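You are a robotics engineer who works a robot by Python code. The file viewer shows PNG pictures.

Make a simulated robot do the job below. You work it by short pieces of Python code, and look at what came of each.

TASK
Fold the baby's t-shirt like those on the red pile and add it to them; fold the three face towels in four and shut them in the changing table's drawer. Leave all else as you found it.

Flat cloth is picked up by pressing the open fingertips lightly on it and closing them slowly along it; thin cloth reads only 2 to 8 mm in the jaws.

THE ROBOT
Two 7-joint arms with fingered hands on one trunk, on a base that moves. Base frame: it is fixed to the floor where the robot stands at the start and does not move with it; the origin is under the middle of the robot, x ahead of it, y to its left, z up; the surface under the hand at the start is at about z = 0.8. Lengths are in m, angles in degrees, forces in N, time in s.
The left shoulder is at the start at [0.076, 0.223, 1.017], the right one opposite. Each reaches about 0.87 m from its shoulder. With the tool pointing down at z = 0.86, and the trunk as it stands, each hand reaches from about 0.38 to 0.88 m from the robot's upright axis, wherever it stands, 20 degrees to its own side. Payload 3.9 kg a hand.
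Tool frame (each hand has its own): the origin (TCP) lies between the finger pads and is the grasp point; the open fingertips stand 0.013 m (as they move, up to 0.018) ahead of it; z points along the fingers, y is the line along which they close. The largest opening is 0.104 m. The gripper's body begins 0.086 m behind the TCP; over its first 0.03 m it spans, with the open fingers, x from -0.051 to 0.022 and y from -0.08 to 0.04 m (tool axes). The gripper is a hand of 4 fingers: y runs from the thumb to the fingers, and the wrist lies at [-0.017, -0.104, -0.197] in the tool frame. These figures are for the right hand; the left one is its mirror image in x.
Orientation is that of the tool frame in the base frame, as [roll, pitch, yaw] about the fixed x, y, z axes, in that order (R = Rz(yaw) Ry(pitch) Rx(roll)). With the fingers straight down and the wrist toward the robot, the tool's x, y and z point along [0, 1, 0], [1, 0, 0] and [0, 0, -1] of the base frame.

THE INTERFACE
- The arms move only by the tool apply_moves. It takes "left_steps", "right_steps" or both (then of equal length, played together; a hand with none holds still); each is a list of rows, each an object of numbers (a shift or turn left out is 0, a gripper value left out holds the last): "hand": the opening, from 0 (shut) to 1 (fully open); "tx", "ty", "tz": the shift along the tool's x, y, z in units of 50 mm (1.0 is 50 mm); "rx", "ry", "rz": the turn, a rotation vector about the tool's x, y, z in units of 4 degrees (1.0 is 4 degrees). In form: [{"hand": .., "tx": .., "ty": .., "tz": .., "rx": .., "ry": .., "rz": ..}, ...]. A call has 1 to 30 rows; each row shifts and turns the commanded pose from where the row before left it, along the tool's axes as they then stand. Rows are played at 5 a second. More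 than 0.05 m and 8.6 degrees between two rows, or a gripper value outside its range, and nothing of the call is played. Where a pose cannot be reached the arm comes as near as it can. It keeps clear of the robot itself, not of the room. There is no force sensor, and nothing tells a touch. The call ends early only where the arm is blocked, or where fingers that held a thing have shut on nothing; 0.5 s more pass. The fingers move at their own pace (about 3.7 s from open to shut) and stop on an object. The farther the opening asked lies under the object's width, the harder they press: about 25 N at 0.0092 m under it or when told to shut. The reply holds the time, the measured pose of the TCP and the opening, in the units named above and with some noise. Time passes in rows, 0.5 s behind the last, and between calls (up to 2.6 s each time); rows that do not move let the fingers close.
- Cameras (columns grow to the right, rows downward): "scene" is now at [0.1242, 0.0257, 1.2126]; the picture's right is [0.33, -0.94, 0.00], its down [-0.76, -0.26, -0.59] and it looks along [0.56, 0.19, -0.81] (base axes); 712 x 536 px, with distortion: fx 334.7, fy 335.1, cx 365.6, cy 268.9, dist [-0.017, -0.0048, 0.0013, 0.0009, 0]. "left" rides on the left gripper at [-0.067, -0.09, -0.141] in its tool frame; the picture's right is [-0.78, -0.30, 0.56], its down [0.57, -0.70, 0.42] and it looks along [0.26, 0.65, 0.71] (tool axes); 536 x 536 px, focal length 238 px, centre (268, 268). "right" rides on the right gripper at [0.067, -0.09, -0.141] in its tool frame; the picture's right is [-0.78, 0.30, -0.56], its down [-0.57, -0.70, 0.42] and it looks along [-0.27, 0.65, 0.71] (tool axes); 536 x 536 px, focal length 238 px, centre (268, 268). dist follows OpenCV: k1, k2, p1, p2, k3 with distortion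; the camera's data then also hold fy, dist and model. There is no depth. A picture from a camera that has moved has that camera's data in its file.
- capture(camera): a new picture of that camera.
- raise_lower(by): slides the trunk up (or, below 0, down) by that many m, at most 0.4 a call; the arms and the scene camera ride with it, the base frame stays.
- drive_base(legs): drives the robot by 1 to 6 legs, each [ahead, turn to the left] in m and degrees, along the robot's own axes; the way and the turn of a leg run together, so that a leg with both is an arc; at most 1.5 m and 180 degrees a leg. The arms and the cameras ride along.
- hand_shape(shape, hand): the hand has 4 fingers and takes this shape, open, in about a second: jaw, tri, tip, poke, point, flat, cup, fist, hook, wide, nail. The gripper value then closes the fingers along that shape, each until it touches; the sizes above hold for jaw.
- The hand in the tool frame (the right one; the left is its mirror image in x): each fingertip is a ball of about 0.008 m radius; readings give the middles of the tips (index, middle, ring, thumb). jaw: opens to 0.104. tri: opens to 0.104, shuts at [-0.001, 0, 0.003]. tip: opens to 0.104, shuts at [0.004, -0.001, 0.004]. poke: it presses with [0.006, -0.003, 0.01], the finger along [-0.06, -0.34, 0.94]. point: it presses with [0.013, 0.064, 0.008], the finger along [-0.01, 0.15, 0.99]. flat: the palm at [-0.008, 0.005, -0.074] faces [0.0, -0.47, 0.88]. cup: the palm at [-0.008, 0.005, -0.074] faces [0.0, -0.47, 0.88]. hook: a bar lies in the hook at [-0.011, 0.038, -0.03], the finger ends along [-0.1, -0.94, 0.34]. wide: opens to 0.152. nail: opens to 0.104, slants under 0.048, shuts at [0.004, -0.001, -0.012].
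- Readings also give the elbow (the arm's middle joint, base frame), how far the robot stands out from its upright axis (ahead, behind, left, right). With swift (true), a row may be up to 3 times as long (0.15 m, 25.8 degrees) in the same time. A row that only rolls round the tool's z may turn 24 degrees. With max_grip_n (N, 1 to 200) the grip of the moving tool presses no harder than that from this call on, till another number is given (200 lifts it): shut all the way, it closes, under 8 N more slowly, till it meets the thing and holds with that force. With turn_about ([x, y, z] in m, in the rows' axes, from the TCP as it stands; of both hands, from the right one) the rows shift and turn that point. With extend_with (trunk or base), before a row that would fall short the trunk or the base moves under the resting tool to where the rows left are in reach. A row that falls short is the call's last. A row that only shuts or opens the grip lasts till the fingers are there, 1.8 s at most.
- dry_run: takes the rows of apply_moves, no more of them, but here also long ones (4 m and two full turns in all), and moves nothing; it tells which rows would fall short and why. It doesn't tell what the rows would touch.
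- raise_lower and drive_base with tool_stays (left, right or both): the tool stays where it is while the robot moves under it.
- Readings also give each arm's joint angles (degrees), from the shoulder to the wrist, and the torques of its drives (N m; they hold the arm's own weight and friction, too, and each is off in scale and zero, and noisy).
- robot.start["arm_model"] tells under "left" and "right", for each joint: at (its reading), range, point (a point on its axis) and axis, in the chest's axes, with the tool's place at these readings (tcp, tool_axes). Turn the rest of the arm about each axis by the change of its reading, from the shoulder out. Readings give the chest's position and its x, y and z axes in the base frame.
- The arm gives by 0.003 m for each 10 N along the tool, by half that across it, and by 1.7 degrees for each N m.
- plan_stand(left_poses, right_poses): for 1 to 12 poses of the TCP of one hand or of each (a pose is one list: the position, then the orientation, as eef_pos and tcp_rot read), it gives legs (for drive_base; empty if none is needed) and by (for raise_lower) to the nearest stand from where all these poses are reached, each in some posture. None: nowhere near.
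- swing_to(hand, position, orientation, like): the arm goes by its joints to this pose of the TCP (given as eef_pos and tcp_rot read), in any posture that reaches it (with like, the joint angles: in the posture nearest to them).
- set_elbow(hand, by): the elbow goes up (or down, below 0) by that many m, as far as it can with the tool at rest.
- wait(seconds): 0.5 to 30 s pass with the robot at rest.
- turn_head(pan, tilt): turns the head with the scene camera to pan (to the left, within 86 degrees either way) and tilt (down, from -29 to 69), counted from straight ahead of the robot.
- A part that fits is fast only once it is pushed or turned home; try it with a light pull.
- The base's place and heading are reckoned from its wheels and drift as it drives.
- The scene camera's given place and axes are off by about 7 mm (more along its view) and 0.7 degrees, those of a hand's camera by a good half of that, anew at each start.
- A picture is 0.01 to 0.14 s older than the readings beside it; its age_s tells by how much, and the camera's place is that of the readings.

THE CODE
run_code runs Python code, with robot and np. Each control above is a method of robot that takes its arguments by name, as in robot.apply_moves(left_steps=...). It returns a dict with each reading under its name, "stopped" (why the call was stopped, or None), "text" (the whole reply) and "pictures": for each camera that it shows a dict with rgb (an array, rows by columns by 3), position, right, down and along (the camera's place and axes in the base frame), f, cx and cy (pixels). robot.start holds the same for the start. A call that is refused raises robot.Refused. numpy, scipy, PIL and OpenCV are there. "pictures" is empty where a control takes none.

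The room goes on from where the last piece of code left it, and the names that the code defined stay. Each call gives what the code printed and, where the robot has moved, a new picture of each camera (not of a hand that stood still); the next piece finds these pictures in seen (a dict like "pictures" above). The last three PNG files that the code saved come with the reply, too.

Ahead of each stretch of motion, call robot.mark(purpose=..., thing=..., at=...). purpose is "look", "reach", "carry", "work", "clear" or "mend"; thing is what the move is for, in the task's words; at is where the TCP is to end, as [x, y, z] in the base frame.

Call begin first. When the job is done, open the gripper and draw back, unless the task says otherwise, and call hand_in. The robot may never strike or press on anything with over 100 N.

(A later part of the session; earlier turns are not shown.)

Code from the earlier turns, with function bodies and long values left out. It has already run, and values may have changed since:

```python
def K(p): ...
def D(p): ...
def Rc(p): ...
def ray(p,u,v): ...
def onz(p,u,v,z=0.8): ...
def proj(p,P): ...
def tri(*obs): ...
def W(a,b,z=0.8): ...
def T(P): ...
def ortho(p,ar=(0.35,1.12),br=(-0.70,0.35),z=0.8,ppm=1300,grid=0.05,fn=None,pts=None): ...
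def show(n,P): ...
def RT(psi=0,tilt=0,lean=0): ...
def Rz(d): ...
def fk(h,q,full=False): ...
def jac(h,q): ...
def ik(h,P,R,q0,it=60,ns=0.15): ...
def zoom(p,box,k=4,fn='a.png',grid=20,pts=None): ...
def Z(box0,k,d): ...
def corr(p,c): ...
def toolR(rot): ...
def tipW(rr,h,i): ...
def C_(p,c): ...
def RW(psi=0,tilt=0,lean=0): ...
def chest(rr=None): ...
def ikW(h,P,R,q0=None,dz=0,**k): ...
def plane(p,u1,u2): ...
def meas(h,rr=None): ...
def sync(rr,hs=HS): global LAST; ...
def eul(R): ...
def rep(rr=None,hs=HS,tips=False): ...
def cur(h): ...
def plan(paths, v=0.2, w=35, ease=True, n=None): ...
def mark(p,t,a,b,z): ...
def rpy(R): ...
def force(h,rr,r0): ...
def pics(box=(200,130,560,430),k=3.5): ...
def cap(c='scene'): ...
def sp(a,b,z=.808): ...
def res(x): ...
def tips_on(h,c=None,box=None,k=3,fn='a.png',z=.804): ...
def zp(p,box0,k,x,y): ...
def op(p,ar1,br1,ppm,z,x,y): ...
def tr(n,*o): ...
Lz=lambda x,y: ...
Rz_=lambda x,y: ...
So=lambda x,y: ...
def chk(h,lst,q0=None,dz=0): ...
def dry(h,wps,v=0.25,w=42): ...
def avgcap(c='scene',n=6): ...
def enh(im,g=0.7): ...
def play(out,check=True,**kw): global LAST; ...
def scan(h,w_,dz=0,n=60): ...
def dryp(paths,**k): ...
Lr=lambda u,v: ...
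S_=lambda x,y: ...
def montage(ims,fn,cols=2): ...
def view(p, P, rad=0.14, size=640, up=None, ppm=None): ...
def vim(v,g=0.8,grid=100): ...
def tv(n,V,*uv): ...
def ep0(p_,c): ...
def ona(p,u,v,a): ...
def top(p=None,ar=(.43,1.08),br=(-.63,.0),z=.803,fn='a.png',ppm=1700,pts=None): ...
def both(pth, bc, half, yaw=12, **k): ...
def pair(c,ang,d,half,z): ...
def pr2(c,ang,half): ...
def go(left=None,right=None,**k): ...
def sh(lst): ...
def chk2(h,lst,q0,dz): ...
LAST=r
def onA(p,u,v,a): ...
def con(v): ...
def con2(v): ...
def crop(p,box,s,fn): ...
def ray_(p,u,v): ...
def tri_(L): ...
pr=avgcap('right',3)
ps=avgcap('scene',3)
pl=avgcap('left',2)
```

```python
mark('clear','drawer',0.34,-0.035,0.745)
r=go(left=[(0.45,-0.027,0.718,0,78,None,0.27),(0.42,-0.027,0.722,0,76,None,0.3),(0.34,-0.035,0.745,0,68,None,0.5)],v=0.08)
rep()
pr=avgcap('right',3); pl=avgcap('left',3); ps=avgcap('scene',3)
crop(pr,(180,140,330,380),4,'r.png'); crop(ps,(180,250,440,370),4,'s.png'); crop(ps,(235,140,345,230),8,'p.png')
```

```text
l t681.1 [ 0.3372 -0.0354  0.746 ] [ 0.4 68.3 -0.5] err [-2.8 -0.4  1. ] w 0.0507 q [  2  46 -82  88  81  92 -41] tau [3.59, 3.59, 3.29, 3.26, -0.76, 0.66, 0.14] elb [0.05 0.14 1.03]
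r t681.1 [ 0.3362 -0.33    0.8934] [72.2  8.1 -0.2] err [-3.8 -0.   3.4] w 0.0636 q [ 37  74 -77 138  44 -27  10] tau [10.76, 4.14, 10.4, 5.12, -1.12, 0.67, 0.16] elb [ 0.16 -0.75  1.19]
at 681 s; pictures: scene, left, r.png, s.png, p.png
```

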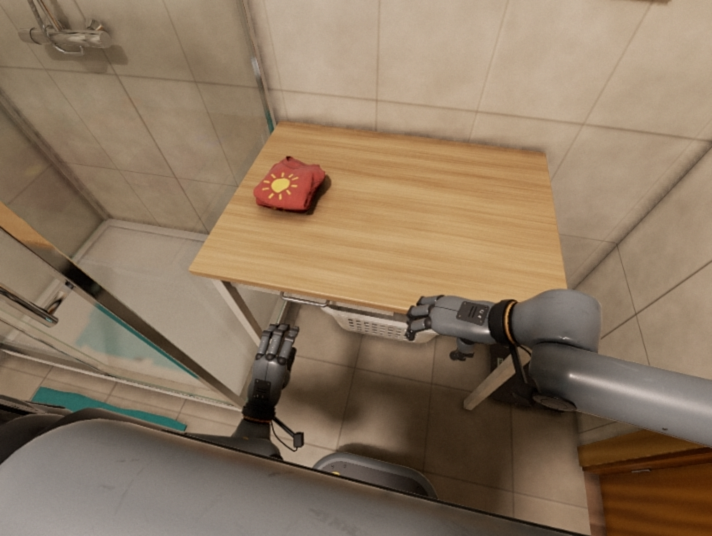

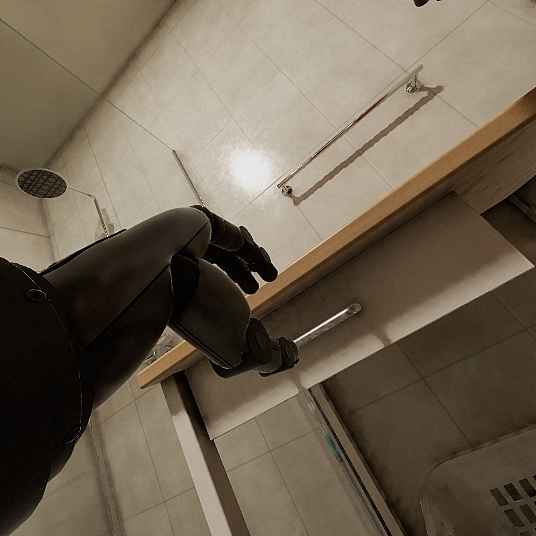

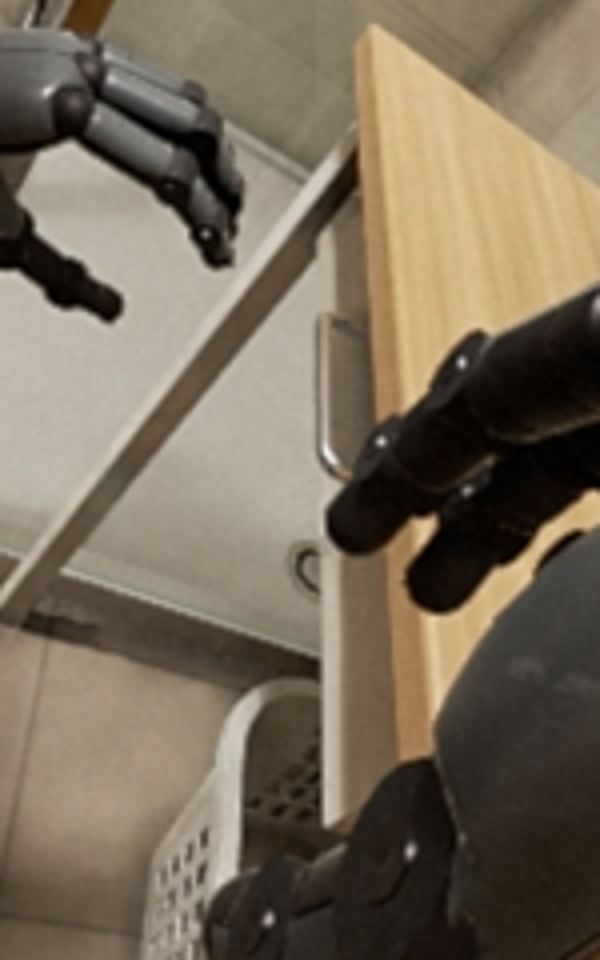

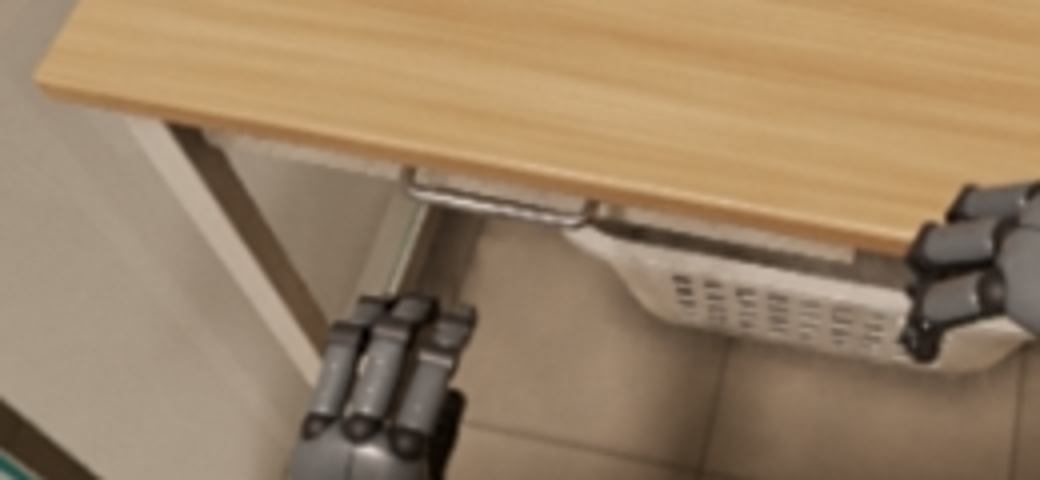

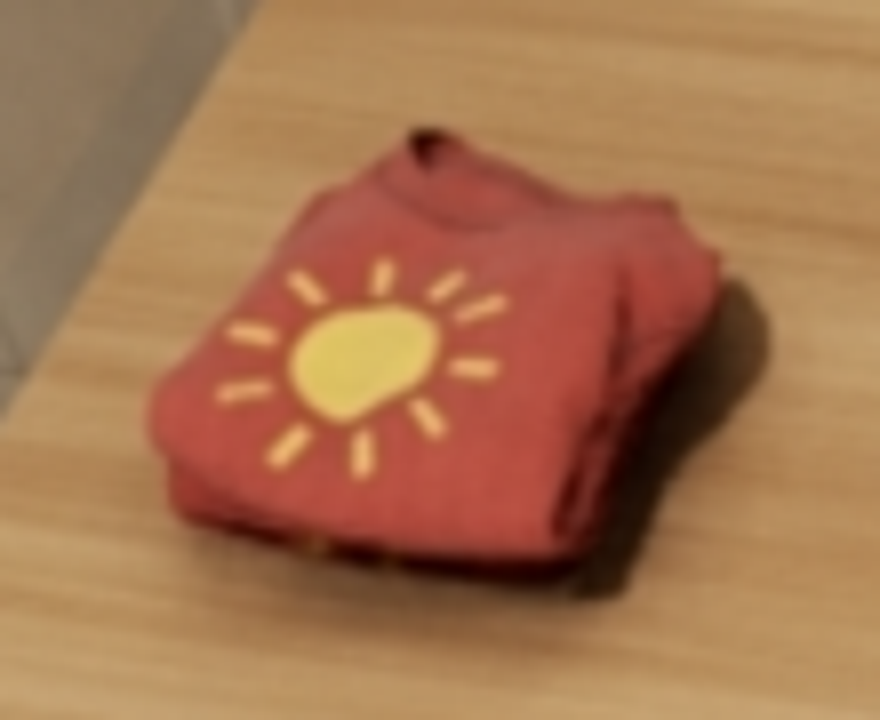

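Request:
hand_in()

```text
Handed in.
```

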